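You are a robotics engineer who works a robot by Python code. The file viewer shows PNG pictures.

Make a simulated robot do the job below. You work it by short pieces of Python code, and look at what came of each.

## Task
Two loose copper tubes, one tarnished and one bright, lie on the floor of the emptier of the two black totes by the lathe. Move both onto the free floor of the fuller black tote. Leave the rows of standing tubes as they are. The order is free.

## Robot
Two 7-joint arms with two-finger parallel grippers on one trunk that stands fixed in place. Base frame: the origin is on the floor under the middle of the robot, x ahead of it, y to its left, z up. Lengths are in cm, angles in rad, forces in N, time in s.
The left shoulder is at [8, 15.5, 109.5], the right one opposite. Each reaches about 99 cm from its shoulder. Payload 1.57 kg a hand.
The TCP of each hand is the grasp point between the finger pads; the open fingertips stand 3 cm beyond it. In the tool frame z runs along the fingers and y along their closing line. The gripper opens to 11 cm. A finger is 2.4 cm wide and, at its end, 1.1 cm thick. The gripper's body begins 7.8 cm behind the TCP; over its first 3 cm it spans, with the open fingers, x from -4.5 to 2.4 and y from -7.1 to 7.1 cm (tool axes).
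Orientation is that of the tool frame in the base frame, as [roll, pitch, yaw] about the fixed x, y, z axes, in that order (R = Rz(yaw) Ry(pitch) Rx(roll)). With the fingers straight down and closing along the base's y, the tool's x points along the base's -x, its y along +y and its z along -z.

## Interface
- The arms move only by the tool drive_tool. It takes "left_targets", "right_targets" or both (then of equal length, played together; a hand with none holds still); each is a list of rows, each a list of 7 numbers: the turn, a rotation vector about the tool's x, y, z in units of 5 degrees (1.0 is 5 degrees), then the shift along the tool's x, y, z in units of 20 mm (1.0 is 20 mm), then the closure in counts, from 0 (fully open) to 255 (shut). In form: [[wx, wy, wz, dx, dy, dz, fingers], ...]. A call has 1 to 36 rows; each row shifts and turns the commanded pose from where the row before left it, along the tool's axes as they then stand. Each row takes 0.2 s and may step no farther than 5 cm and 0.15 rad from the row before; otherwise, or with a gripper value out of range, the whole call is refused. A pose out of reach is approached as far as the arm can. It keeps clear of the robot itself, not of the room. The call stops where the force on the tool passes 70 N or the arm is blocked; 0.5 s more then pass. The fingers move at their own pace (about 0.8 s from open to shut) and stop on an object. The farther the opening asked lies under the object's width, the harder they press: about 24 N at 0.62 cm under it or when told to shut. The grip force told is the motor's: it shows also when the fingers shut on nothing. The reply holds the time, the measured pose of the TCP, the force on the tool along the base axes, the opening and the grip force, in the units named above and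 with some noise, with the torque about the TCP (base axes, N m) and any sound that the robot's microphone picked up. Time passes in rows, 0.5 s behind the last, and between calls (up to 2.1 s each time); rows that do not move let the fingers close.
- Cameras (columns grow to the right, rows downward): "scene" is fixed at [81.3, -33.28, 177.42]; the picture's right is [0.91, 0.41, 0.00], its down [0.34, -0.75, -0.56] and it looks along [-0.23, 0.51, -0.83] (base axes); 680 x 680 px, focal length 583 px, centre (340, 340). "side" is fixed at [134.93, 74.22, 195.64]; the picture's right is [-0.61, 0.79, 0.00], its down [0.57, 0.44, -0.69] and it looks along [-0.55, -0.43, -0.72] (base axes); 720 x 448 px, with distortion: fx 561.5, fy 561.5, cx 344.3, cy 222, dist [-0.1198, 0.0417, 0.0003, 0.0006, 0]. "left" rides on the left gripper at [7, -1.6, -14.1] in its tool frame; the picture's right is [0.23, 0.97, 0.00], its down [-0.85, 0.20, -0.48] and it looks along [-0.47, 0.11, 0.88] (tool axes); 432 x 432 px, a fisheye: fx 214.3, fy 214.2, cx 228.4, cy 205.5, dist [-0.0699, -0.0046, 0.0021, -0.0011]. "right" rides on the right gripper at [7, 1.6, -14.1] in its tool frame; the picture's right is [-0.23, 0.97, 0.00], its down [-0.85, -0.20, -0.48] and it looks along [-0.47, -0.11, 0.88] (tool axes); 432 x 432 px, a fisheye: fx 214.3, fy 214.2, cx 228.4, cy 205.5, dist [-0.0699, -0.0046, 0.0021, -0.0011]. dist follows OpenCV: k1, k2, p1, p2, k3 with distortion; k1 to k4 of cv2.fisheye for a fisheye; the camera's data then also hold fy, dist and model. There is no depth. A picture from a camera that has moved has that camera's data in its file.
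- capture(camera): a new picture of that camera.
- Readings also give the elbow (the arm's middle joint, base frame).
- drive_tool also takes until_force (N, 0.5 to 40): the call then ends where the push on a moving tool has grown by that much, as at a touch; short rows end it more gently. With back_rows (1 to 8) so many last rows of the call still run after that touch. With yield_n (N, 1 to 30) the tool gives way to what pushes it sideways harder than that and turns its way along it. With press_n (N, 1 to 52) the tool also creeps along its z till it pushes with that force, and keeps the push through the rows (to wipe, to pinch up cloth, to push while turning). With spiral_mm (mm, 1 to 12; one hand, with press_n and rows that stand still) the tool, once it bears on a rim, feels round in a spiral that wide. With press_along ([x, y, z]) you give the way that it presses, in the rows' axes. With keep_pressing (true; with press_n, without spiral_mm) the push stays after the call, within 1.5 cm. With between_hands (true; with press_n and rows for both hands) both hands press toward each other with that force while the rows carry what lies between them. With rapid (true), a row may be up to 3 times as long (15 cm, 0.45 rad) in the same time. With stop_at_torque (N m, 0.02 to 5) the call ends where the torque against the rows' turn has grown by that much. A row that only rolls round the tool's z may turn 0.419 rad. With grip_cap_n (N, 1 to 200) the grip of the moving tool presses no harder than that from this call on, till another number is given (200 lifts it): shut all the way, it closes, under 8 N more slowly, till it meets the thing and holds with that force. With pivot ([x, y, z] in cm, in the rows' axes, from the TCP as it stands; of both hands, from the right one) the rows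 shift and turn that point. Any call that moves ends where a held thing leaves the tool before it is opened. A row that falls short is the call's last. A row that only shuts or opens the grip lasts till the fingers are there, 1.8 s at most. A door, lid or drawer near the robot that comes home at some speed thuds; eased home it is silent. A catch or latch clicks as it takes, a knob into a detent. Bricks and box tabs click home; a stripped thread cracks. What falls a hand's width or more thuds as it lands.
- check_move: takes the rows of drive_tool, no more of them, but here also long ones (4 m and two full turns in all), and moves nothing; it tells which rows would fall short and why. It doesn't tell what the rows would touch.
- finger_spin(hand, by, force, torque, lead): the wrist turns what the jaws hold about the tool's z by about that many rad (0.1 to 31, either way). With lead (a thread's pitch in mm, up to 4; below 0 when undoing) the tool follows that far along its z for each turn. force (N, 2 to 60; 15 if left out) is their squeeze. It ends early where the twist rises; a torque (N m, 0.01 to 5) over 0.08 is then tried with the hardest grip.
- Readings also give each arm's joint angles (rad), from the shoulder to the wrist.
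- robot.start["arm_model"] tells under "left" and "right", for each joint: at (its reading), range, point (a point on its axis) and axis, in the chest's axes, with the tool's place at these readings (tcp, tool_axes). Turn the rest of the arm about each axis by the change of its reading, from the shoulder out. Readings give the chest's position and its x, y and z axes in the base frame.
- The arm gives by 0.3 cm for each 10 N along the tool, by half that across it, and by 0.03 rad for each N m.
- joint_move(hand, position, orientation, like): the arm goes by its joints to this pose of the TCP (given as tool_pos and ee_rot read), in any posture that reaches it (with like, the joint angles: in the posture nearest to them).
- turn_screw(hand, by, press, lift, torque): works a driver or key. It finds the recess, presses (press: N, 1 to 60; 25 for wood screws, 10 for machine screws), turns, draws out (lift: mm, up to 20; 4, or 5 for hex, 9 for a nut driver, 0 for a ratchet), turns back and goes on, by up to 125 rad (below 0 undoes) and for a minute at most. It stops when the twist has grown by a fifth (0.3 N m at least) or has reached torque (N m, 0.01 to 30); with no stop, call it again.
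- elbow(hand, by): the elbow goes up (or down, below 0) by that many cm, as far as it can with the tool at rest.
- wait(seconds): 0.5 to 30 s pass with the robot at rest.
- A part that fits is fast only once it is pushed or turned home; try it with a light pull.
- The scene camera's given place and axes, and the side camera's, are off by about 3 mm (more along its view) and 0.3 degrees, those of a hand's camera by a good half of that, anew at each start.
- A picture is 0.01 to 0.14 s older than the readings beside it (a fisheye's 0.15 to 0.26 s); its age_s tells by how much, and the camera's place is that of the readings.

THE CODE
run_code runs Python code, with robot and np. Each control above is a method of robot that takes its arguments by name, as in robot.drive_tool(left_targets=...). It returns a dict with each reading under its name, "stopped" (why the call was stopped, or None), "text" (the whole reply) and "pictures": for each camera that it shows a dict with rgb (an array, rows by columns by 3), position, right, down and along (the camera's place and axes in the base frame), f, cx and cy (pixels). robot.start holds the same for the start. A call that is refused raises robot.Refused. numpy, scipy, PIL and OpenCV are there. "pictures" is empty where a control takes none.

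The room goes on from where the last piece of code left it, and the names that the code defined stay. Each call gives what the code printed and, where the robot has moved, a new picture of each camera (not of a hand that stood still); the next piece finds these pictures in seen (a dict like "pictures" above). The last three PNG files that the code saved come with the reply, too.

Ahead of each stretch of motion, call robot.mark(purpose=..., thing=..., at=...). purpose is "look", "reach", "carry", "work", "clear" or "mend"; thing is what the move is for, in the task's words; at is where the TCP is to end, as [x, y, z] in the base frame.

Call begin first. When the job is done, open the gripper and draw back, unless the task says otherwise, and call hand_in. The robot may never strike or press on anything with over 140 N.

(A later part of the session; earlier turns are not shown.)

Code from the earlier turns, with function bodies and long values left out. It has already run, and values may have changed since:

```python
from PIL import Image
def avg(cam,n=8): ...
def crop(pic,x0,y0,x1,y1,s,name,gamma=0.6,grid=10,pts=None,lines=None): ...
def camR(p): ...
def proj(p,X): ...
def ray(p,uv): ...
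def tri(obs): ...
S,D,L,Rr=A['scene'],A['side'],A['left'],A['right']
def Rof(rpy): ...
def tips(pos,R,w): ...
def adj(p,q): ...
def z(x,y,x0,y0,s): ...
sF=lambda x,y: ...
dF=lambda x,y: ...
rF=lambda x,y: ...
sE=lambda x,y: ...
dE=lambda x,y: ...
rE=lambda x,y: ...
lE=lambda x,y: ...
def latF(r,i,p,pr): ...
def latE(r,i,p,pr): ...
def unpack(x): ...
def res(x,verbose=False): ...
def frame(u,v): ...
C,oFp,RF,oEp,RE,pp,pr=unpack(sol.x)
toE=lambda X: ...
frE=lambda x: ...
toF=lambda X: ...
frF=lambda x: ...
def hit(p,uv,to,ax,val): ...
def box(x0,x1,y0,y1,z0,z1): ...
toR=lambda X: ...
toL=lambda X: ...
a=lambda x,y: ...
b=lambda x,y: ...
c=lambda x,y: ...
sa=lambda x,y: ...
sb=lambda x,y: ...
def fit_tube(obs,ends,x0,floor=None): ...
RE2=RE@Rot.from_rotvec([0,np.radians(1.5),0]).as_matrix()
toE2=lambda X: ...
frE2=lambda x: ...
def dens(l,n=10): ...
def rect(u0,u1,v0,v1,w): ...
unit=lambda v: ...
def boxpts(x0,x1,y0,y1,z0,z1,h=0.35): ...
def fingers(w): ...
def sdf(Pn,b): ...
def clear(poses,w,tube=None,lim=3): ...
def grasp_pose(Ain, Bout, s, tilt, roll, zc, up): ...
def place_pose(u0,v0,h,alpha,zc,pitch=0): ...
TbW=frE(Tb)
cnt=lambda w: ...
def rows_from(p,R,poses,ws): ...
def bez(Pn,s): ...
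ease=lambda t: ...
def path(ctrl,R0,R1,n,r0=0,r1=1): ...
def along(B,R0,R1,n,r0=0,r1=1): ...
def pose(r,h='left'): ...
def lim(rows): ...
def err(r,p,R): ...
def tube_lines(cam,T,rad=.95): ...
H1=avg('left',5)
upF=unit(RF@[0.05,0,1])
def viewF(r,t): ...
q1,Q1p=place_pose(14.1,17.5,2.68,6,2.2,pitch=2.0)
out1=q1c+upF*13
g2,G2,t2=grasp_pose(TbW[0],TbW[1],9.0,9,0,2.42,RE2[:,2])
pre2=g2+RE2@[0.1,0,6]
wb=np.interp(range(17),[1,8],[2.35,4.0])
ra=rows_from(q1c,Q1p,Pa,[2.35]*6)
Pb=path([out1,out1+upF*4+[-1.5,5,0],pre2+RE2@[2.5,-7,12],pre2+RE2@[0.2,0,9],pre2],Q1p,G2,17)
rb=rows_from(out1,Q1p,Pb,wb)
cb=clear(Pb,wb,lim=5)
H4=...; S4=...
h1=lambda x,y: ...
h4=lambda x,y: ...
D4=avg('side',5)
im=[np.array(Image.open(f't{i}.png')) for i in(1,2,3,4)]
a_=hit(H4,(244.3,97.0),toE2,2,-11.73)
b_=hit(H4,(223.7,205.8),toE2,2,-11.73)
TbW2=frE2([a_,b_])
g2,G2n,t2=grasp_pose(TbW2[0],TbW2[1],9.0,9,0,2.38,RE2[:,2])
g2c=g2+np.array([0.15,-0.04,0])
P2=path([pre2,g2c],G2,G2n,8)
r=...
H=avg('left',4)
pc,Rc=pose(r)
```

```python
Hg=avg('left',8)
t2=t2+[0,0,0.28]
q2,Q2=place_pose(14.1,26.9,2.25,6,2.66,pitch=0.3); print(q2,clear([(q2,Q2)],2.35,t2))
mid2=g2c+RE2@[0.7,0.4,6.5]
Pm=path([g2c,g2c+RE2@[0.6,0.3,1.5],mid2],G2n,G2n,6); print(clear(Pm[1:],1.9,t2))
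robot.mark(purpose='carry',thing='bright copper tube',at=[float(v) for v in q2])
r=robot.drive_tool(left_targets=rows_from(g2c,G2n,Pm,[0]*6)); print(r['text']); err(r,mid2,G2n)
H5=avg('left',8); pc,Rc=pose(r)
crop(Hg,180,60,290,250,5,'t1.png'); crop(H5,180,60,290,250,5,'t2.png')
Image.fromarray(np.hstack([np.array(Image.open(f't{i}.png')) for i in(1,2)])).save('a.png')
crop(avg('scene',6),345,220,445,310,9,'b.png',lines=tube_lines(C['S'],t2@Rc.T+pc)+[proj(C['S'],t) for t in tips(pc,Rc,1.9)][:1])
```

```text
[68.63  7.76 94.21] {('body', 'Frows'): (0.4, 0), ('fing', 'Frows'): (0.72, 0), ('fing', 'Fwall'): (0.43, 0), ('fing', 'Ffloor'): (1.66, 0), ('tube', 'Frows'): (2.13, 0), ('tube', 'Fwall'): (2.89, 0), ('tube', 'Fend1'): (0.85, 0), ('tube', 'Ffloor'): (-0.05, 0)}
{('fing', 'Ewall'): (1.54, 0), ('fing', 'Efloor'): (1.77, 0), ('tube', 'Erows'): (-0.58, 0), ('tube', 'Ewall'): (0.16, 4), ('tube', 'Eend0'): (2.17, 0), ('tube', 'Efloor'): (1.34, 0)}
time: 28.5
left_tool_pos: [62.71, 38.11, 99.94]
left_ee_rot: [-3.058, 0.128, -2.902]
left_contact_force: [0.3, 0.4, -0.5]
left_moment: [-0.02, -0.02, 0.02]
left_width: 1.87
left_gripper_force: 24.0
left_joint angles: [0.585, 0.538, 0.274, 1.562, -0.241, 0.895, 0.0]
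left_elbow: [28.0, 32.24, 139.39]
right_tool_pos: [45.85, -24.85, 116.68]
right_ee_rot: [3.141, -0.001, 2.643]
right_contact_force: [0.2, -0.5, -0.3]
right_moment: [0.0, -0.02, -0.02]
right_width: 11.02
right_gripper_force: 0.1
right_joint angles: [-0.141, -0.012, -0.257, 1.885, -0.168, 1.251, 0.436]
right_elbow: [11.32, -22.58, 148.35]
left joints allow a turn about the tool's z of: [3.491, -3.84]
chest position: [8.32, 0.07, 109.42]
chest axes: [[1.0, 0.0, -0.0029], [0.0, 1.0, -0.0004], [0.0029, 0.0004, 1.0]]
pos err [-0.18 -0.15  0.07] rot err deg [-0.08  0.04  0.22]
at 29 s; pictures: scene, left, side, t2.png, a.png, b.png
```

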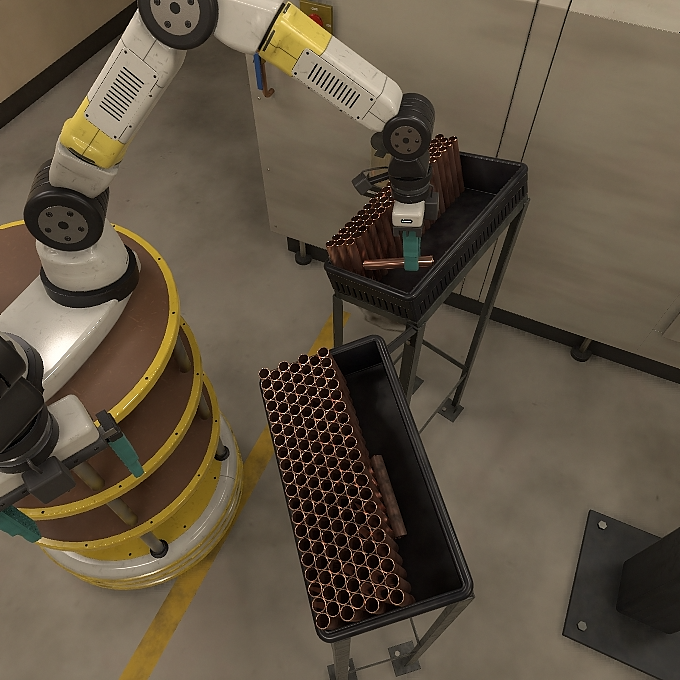

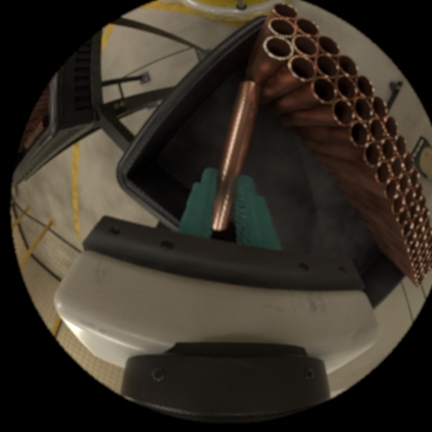

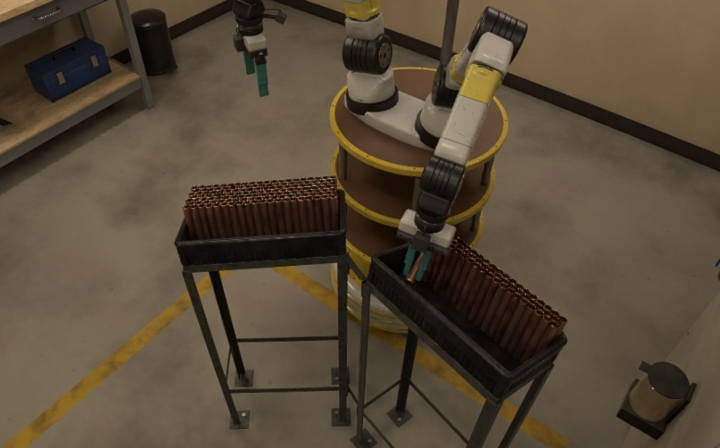

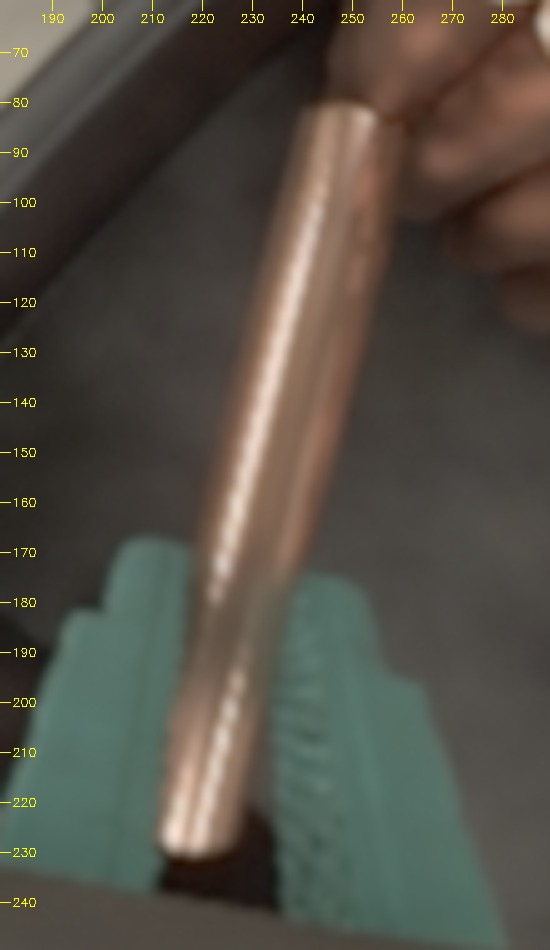

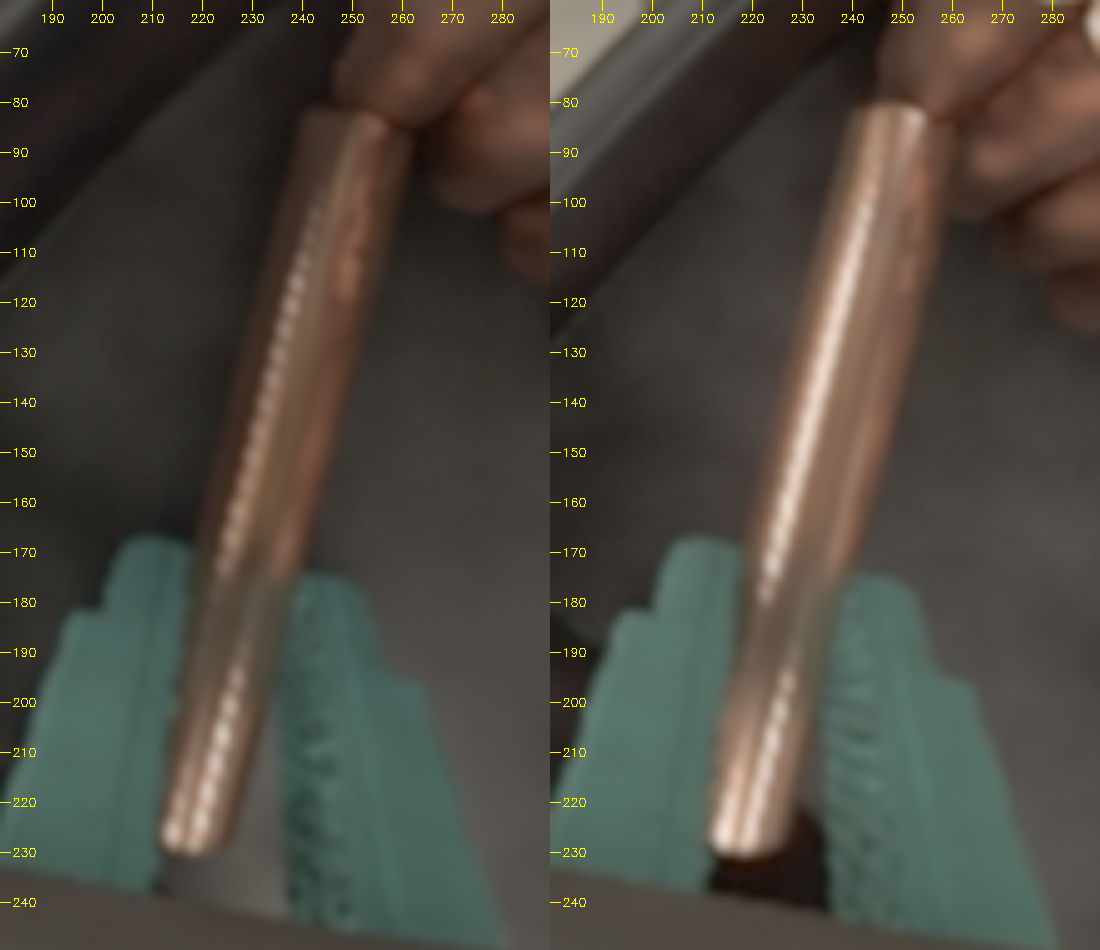

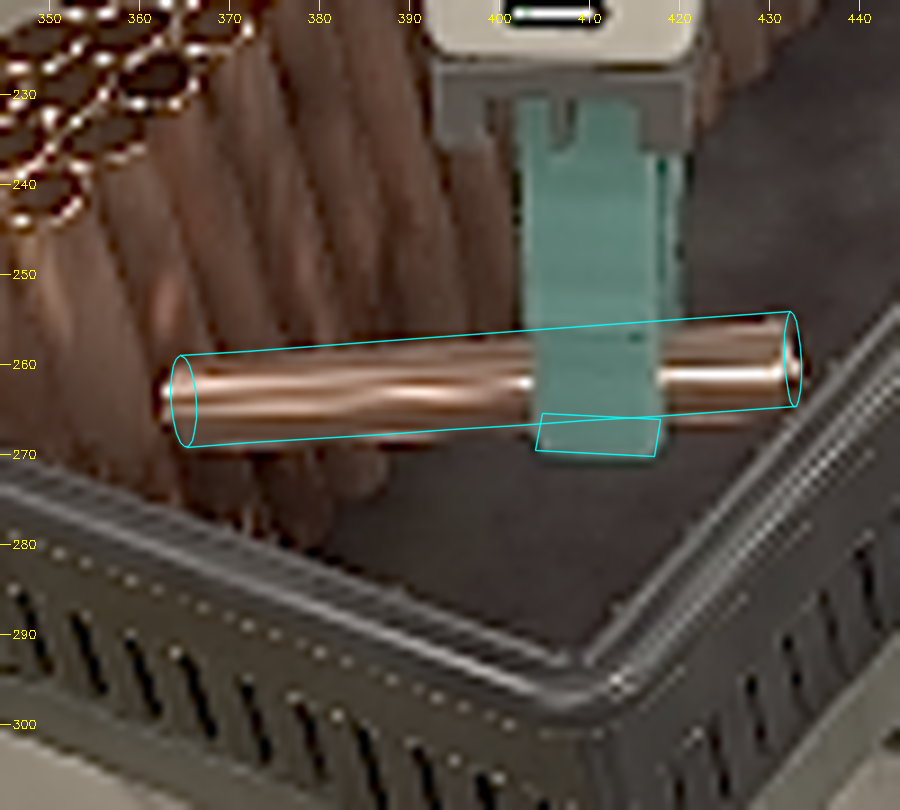

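```python
t2=t2+np.array([[0.1,0,0.05],[0,0,0.15]])
q2,Q2=place_pose(14.1,26.6,2.2,6,2.66,pitch=0.6); print(q2,clear([(q2,Q2)],2.35,t2))
preq2=q2+upF*7
ctrl=[mid2,mid2+RE2@[0.3,0,8],mid2+RE2@[3,-4,13],preq2+upF*13+[0,6,0],preq2+upF*9,preq2]
PC=path(ctrl,G2n,Q2,24,0.1,0.85)
rows=rows_from(mid2,G2n,PC,[0]*24); print(lim(rows))
for i in range(24): print(i,PC[i][0],{k:v[0] for k,v in clear([PC[i]],1.9,t2,3.5).items()})
print(robot.check_move(left_targets=rows)['text'])
```

```text
[68.84  7.53 94.14] {('body', 'Frows'): (0.33, 0), ('fing', 'Frows'): (0.72, 0), ('fing', 'Fwall'): (0.43, 0), ('fing', 'Ffloor'): (1.6, 0), ('tube', 'Frows'): (2.13, 0), ('tube', 'Fwall'): (2.91, 0), ('tube', 'Fend1'): (1.05, 0), ('tube', 'Ffloor'): (-0.11, 0)}
(np.float64(0.14237367972495865), np.float64(2.7854293472325993))
0 [ 62.83  38.26 100.09] {('fing', 'Ewall'): 2.22, ('tube', 'Erows'): -0.34, ('tube', 'Ewall'): 0.17, ('tube', 'Eend0'): 2.31}
1 [ 62.67  38.24 100.72] {('fing', 'Ewall'): 2.27, ('tube', 'Erows'): -0.31, ('tube', 'Ewall'): 0.14, ('tube', 'Eend0'): 2.29}
2 [ 62.43  38.14 101.73] {('fing', 'Ewall'): 2.32, ('tube', 'Erows'): -0.21, ('tube', 'Ewall'): 0.27, ('tube', 'Eend0'): 2.31}
3 [ 62.16  37.84 103.06] {('fing', 'Ewall'): 2.68, ('tube', 'Erows'): -0.0, ('tube', 'Ewall'): 1.25, ('tube', 'Eend0'): 2.66}
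4 [ 61.95  37.18 104.61] {('tube', 'Erows'): 0.4, ('tube', 'Ewall'): 2.66, ('tube', 'Eend0'): 3.4}
5 [ 61.86  36.01 106.18] {('tube', 'Erows'): 1.12}
6 [ 61.94  34.33 107.6 ] {('tube', 'Erows'): 2.43}
7 [ 62.17  32.25 108.77] {}
8 [ 62.53  29.9  109.69] {}
9 [ 62.97  27.35 110.37] {}
10 [ 63.47  24.69 110.84] {}
11 [ 64.01  21.97 111.09] {}
12 [ 64.58  19.25 111.14] {}
13 [ 65.15  16.57 110.96] {}
14 [ 65.72  13.99 110.55] {}
15 [ 66.26  11.59 109.87] {}
16 [ 66.76   9.48 108.87] {}
17 [ 67.2    7.8  107.51] {}
18 [ 67.55   6.74 105.9 ] {('fing', 'Frows'): 2.55, ('tube', 'Frows'): 3.37}
19 [ 67.79   6.28 104.29] {('fing', 'Frows'): 1.82, ('tube', 'Frows'): 2.9, ('tube', 'Fwall'): 3.41, ('tube', 'Fend1'): 2.36}
20 [ 67.95   6.19 102.91] {('fing', 'Frows'): 1.57, ('fing', 'Fwall'): 2.65, ('tube', 'Frows'): 2.65, ('tube', 'Fwall'): 2.89, ('tube', 'Fend1'): 1.49}
21 [ 68.06   6.26 101.88] {('fing', 'Frows'): 1.45, ('fing', 'Fwall'): 1.9, ('tube', 'Frows'): 2.54, ('tube', 'Fwall'): 2.72, ('tube', 'Fend1'): 1.09}
22 [ 68.12   6.34 101.23] {('fing', 'Frows'): 1.3, ('fing', 'Fwall'): 1.57, ('tube', 'Frows'): 2.49, ('tube', 'Fwall'): 2.7, ('tube', 'Fend1'): 1.04}
23 [ 68.15   6.38 101.01] {('fing', 'Frows'): 1.29, ('fing', 'Fwall'): 1.51, ('tube', 'Frows'): 2.48, ('tube', 'Fwall'): 2.68, ('tube', 'Fend1'): 1.05}
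every row is in reach
at 29 s; pictures: scene, side
```

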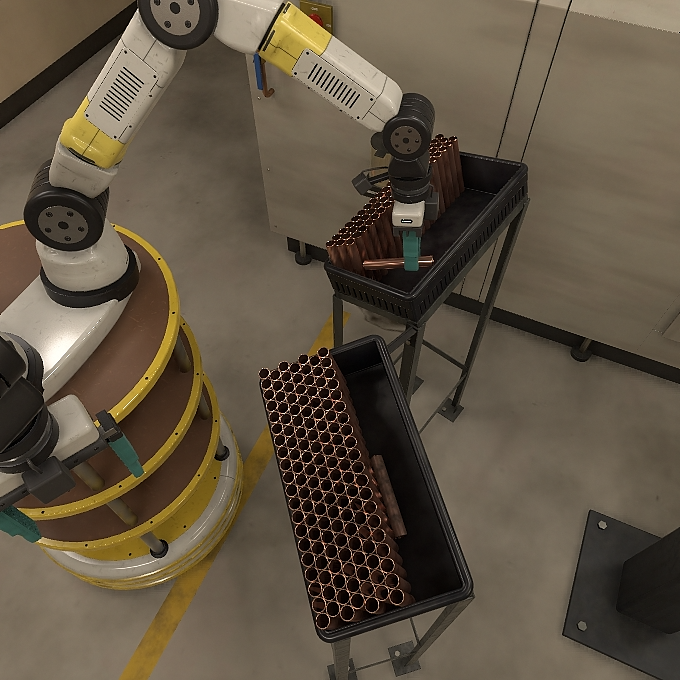

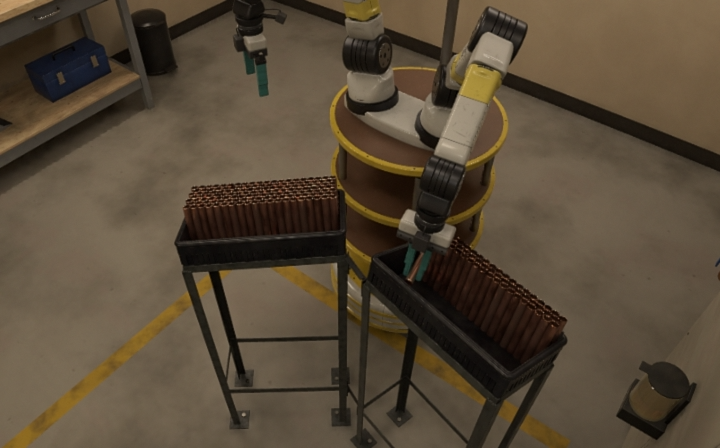

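```python
ctrl=[mid2,mid2+RE2@[0.6,0,8],mid2+RE2@[4.2,-3,13],preq2+upF*13+[0,6,0],preq2+upF*9,preq2]
PC=path(ctrl,G2n,Q2,25,0.1,0.85)
rows=rows_from(mid2,G2n,PC,[0]*25); print(lim(rows),clear(PC,1.9,t2))
r=robot.drive_tool(left_targets=rows); print(r['text']); err(r,preq2,Q2)
H6,S6,D6=viewF(r,t2)
```

```text
(np.float64(0.1363736817239135), np.float64(2.6839131550825233)) {('fing', 'Ewall'): (2.21, 0), ('tube', 'Erows'): (-0.34, 0), ('tube', 'Ewall'): (0.11, 1), ('tube', 'Eend0'): (2.3, 1), ('fing', 'Frows'): (1.29, 24), ('tube', 'Frows'): (2.48, 24), ('tube', 'Fend1'): (1.04, 23), ('fing', 'Fwall'): (1.51, 24), ('tube', 'Fwall'): (2.68, 24)}
time: 34.4
left_tool_pos: [68.03, 6.23, 101.03]
left_ee_rot: [3.01, -0.075, 2.267]
left_contact_force: [0.0, 0.5, -0.8]
left_moment: [-0.02, 0.0, 0.03]
left_width: 1.87
left_gripper_force: 23.9
left_joint angles: [0.03, 0.744, 0.466, 1.396, -0.667, 1.196, -0.258]
left_elbow: [37.06, 18.81, 135.96]
right_tool_pos: [45.92, -25.0, 116.56]
right_ee_rot: [3.139, -0.001, 2.643]
right_contact_force: [0.3, -0.3, 0.0]
right_moment: [-0.02, 0.0, 0.01]
right_width: 11.02
right_gripper_force: 0.0
right_joint angles: [-0.141, -0.014, -0.257, 1.885, -0.168, 1.251, 0.436]
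right_elbow: [11.32, -22.58, 148.35]
left joints allow a turn about the tool's z of: [2.967, -4.363]
chest position: [8.38, 0.09, 109.52]
chest axes: [[1.0, 0.0, -0.0032], [0.0, 1.0, 0.0003], [0.0032, -0.0003, 1.0]]
pos err [-0.12 -0.15  0.02] rot err deg [-0.23  0.04  0.11]
at 34 s; pictures: scene, left, side, a.png, b.png, c.png
```

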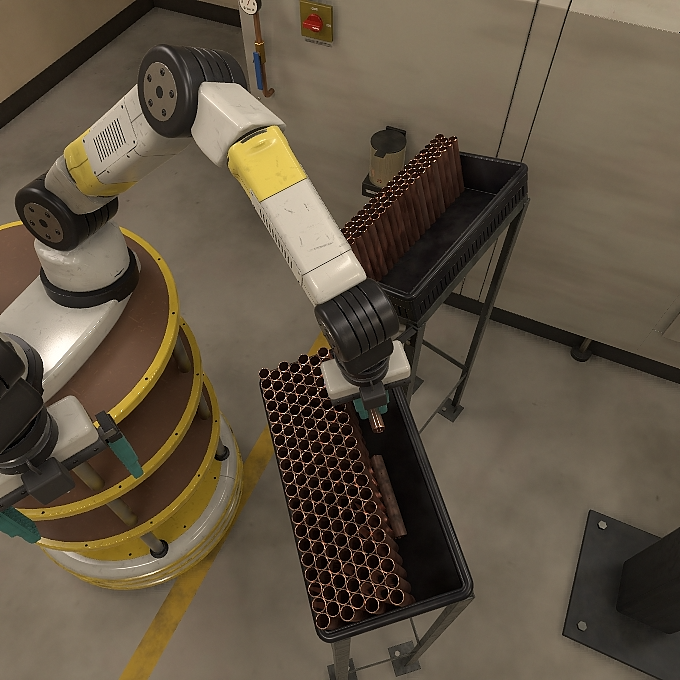

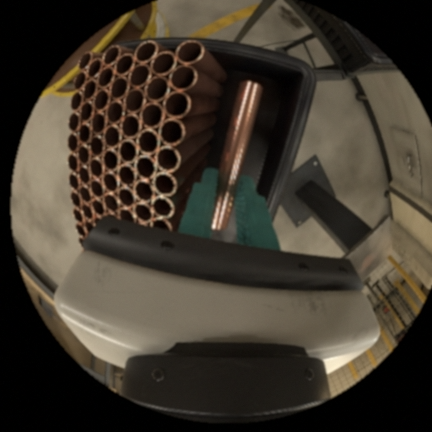

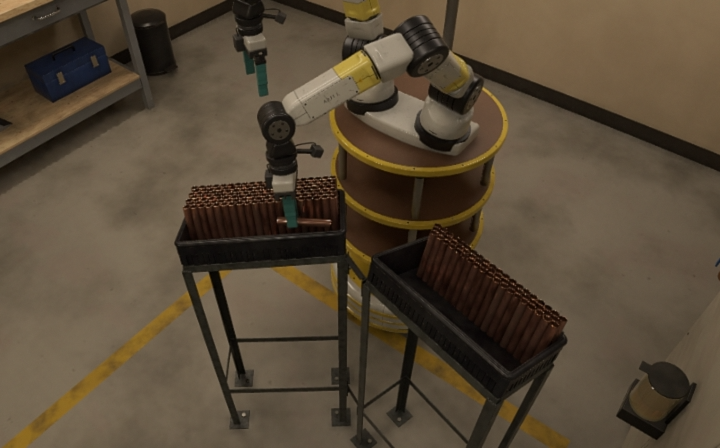

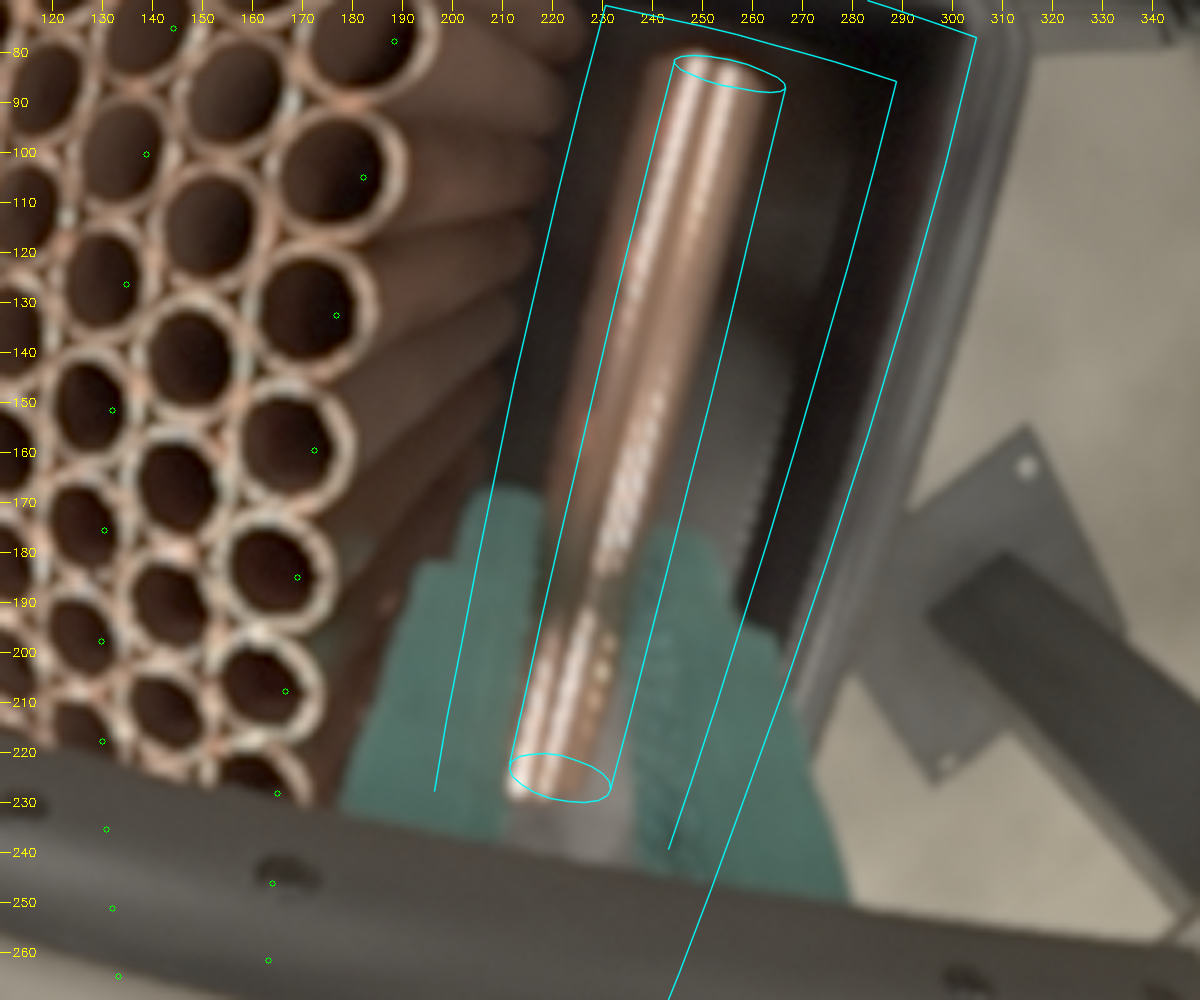

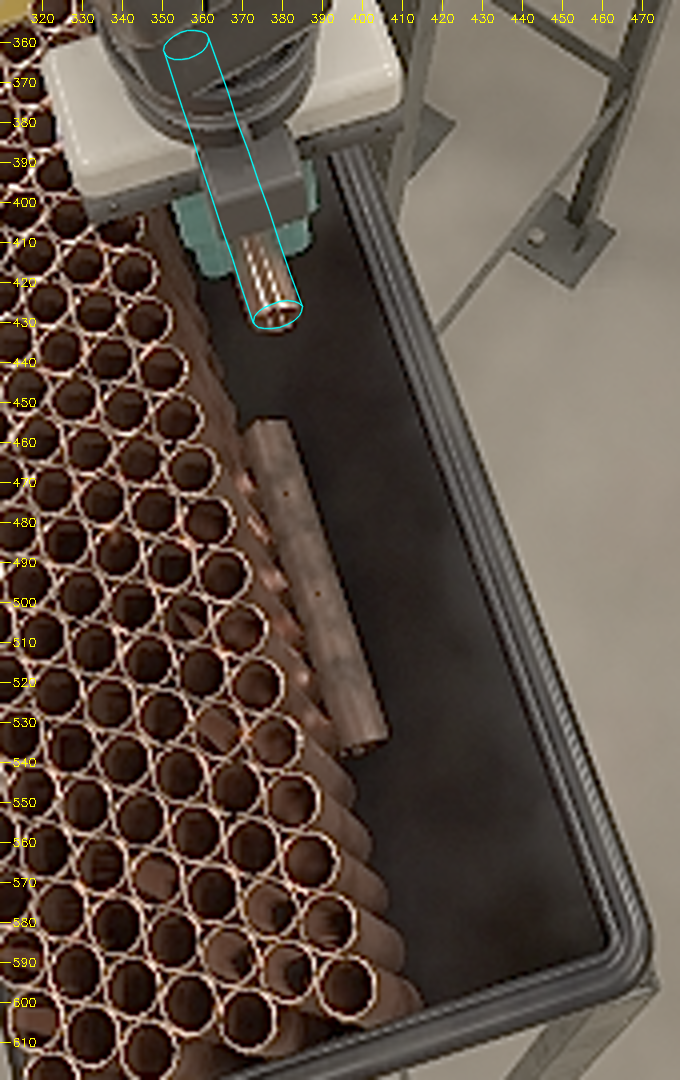

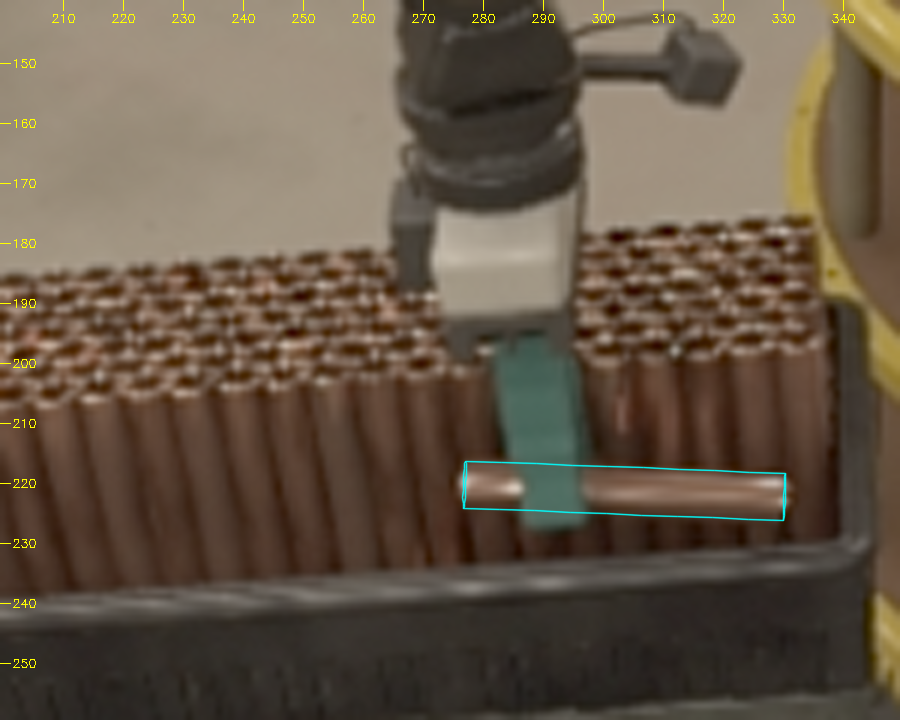

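```python
q2c=q2+np.array([0.04,0.06,0.0])+RF[:,1]*0.2
PD=path([preq2,q2c],Q2,Q2,10)
r=robot.drive_tool(left_targets=rows_from(preq2,Q2,PD,[0]*10),until_force=3); print(r['stopped'],r['left_contact_force'],r['left_width']); err(r,q2,Q2)
cl=clear([pose(r)],2.35,t2); print(cl)
out2=q2c+upF*21
if cl.get(('tube','Ffloor'),(9,))[0]<0.35:
    robot.mark(purpose='clear',thing='bright copper tube',at=[float(v) for v in out2])
    r=robot.drive_tool(left_targets=[[0,0,0,0,0,0,cnt(2.35)]]); print(r['text'])
crop(avg('left',4),110,20,350,270,4,'a.png'); crop(avg('scene',4),310,330,480,620,3,'b.png')
```

```text
None [-0.3, -0.4, 0.8] 1.84
pos err [-0.33  0.15  0.04] rot err deg [-0.41  0.19  0.25]
{('body', 'Frows'): (0.34, 0), ('fing', 'Frows'): (0.56, 0), ('fing', 'Fwall'): (0.6, 0), ('fing', 'Ffloor'): (1.67, 0), ('tube', 'Frows'): (2.05, 0), ('tube', 'Fend1'): (0.7, 0), ('tube', 'Ffloor'): (-0.03, 0)}
time: 38.8
left_tool_pos: [68.51, 7.7, 94.16]
left_ee_rot: [3.012, -0.075, 2.267]
left_contact_force: [1.0, -0.2, 0.4]
left_mean force: [0.25, -0.3, 0.36]
left_moment: [0.0, -0.01, 0.04]
left_width: 2.36
left_gripper_force: 0.0
left_joint angles: [0.051, 0.819, 0.419, 1.447, -0.71, 1.066, -0.237]
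left_elbow: [39.09, 19.37, 133.22]
right_tool_pos: [45.92, -25.0, 116.56]
right_ee_rot: [3.139, -0.001, 2.643]
right_contact_force: [0.2, 0.5, -0.1]
right_mean force: [0.34, -0.05, 0.0]
right_moment: [0.01, 0.03, 0.01]
right_width: 11.02
right_gripper_force: 0.0
right_joint angles: [-0.141, -0.014, -0.257, 1.885, -0.168, 1.251, 0.436]
right_elbow: [11.32, -22.58, 148.35]
left joints allow a turn about the tool's z of: [2.967, -4.363]
chest position: [8.38, 0.09, 109.52]
chest axes: [[1.0, 0.0, -0.0032], [0.0, 1.0, 0.0003], [0.0032, -0.0003, 1.0]]
at 39 s; pictures: scene, left, side, a.png, b.png
```

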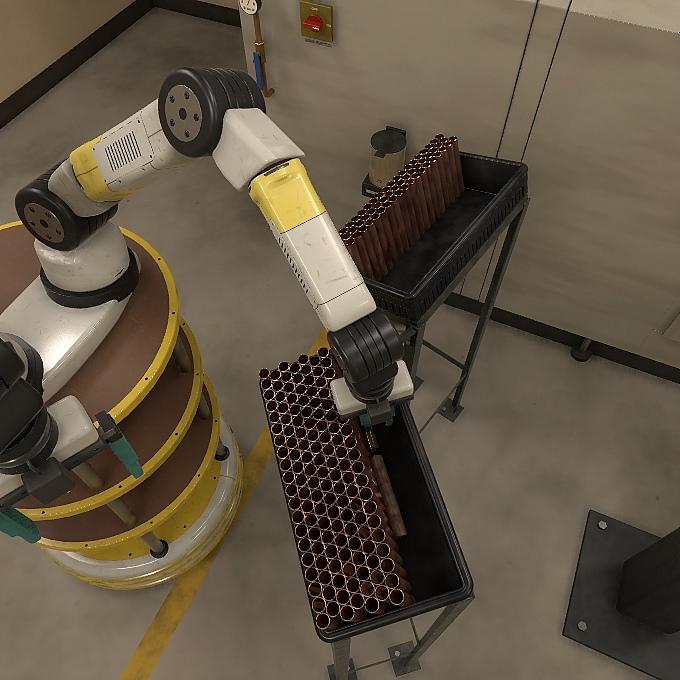

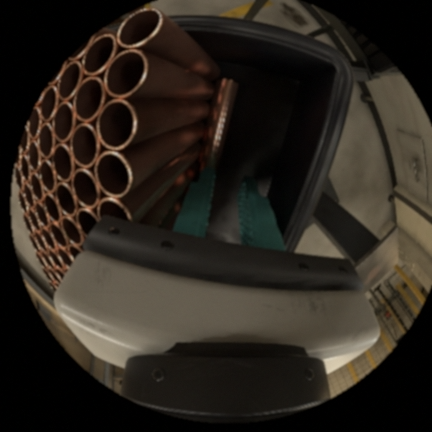

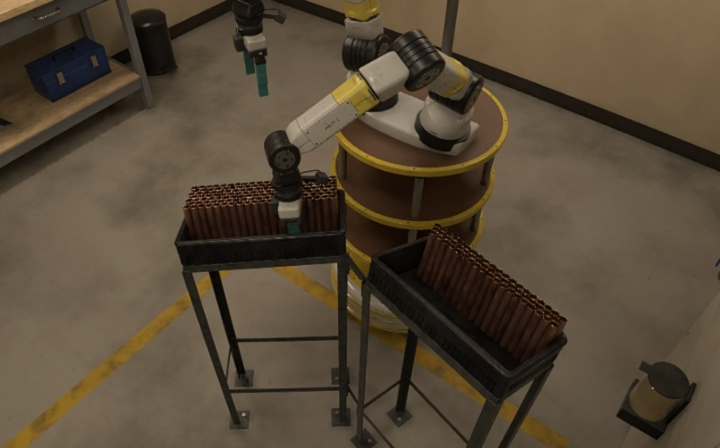

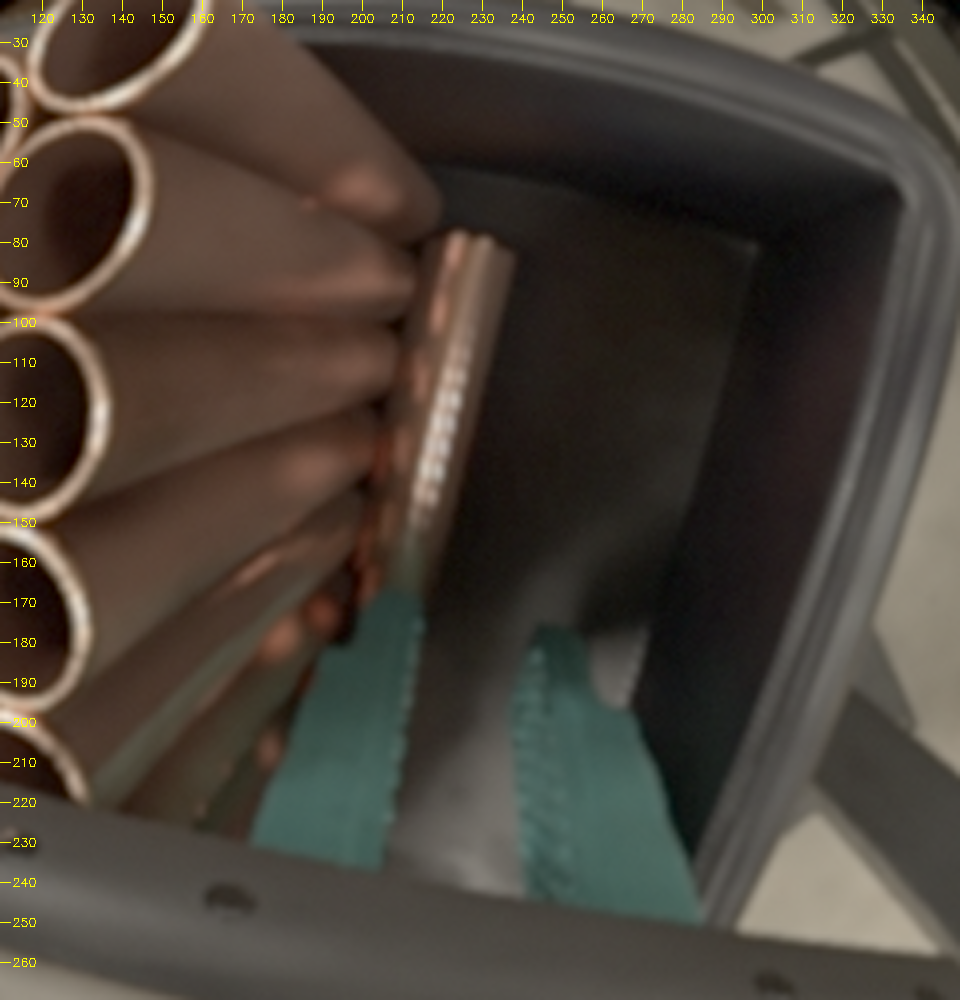

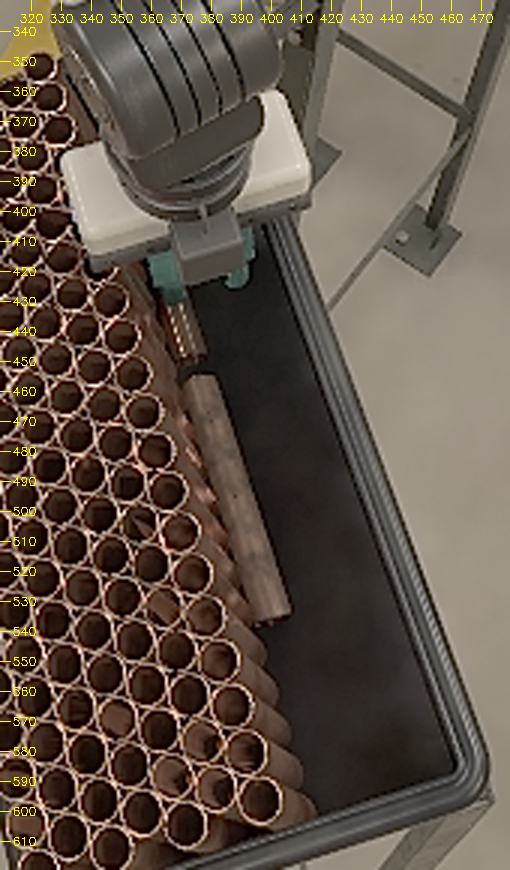

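```python
end=np.array([58,13,119.])
Pe=path([q2c,q2c+upF*13,q2c+upF*23,end],Q2,Q2,14)
we=[2.35 if toF(p)[2]<6.5 else 11 for p,_ in Pe]
print(we,clear(Pe,we),lim(rows_from(q2c,Q2,Pe,we)))
if min(v[0] for v in clear(Pe,we).values())>0.3:
    robot.mark(purpose='clear',thing='bright copper tube',at=[float(v) for v in end])
    r=robot.drive_tool(left_targets=rows_from(q2c,Q2,Pe,we)); print(r['text'])
S9=avg('scene',6); D9=avg('side',6)
crop(S9,245,325,485,655,3,'a.png')
df=np.clip(np.abs(S9['flt']*S['flt'][500:,480:560].mean()/S9['flt'][500:,480:560].mean()-S['flt'])*5,0,255).astype(np.uint8)
dd=np.clip(np.abs(D9['flt']-D['flt'])*5,0,255).astype(np.uint8)
Image.fromarray(df).save('b.png'); Image.fromarray(dd).save('c.png')
```

```text
[2.35, 2.35, 2.35, 2.35, 2.35, 2.35, 11, 11, 11, 11, 11, 11, 11, 11] {('body', 'Frows'): (0.77, 0), ('fing', 'Frows'): (0.81, 0), ('fing', 'Fwall'): (0.39, 0), ('fing', 'Ffloor'): (2.04, 0)} (np.float64(1.7300304507350546e-16), np.float64(3.3079153547784923))
time: 41.8
left_tool_pos: [57.73, 12.92, 118.92]
left_ee_rot: [3.011, -0.075, 2.268]
left_contact_force: [0.2, -0.6, -0.8]
left_moment: [-0.04, 0.0, -0.01]
left_width: 10.94
left_gripper_force: 0.1
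left_joint angles: [0.187, 0.321, 0.55, 1.517, -0.473, 1.421, -0.45]
left_elbow: [23.58, 21.94, 145.08]
right_tool_pos: [45.93, -24.98, 116.56]
right_ee_rot: [3.139, -0.001, 2.643]
right_contact_force: [-0.4, 0.2, -0.3]
right_moment: [-0.03, 0.0, 0.04]
right_width: 11.02
right_gripper_force: 0.0
right_joint angles: [-0.141, -0.012, -0.257, 1.883, -0.168, 1.251, 0.436]
right_elbow: [11.24, -22.2, 148.34]
left joints allow a turn about the tool's z of: [2.967, -3.665]
chest position: [8.3, 0.06, 109.49]
chest axes: [[1.0, 0.0, -0.0027], [0.0, 1.0, 0.0002], [0.0027, -0.0002, 1.0]]
at 42 s; pictures: scene, left, side, a.png, b.png, c.png
```

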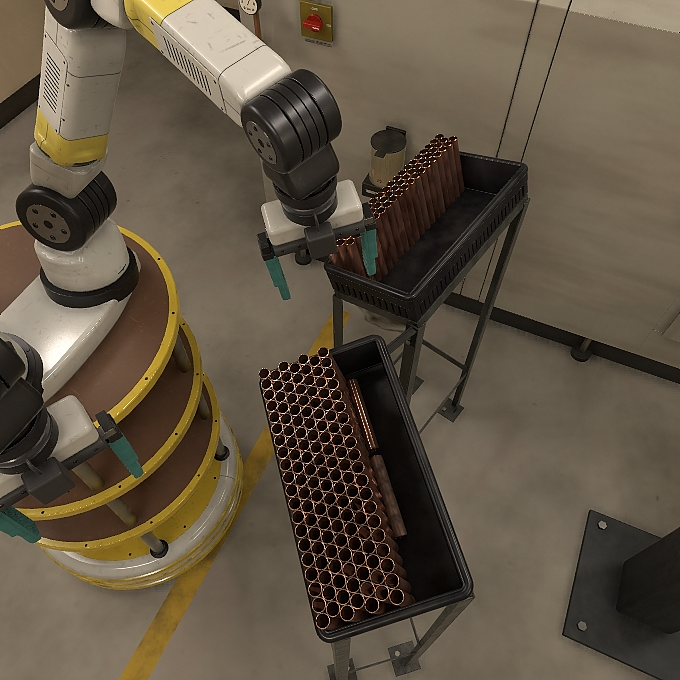

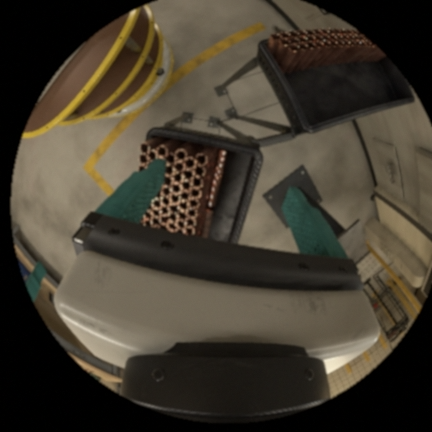

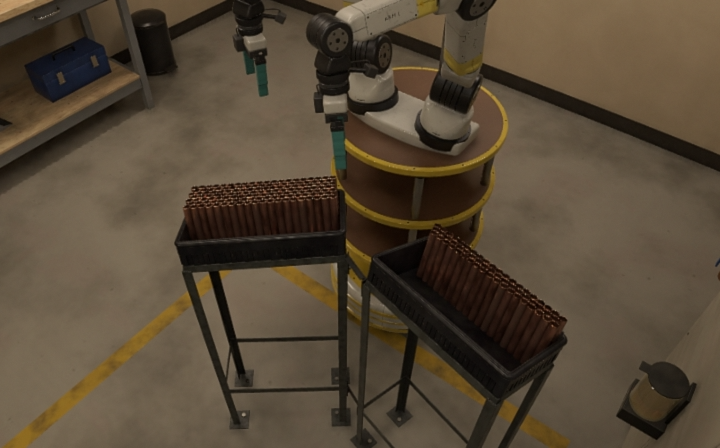

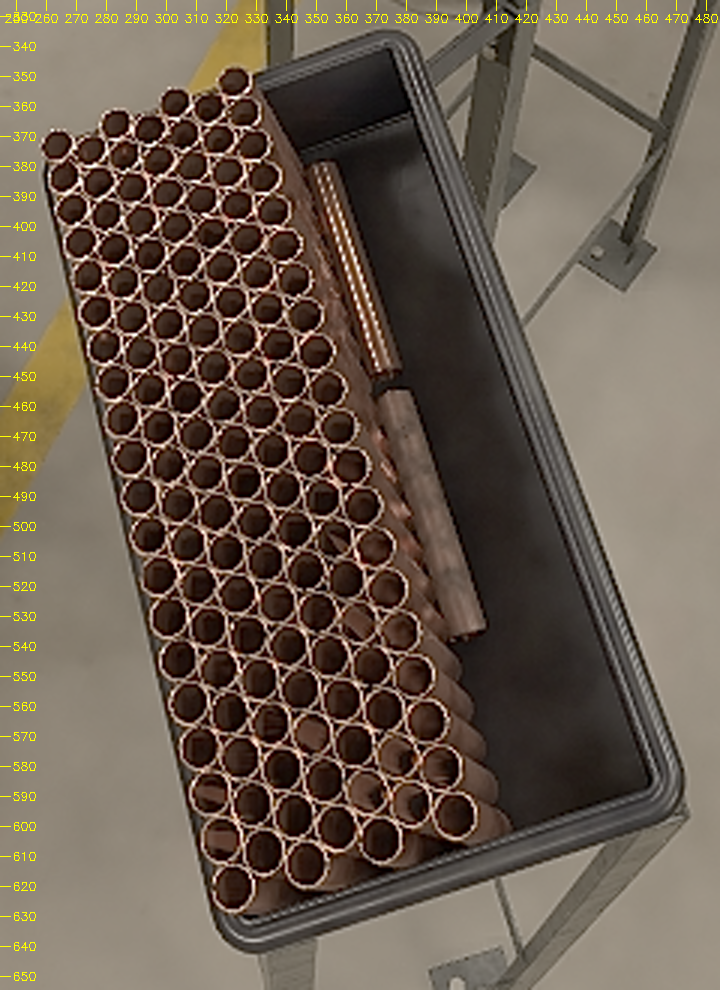

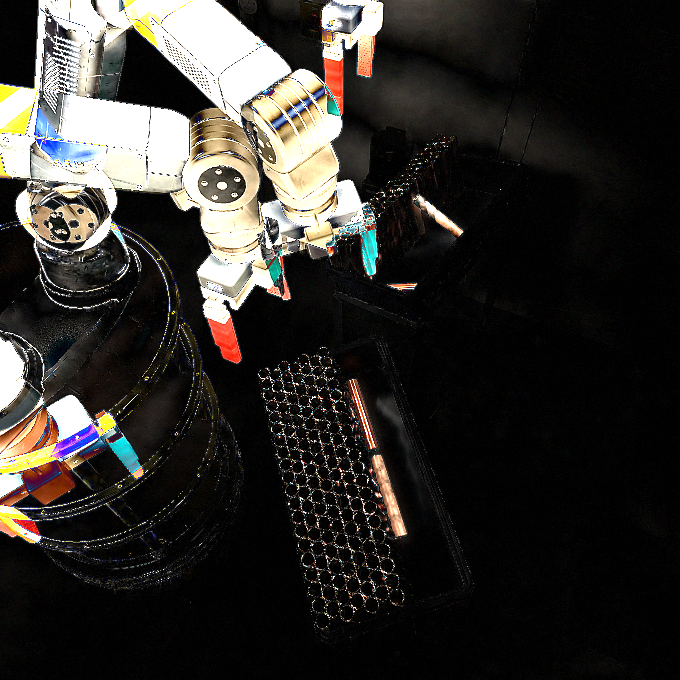

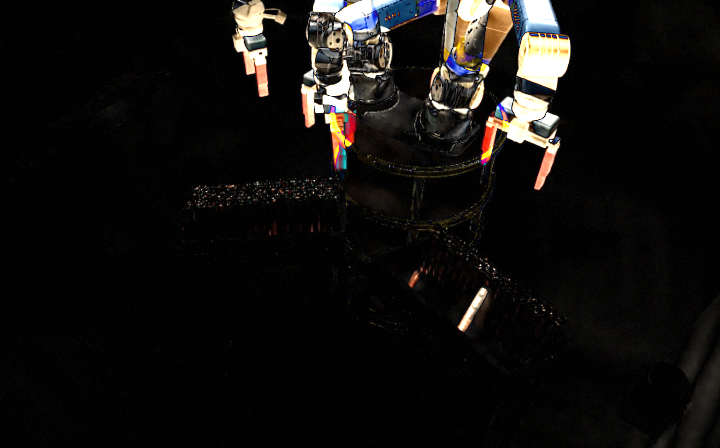

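Request:
hand_in()

```text
Handed in.
```

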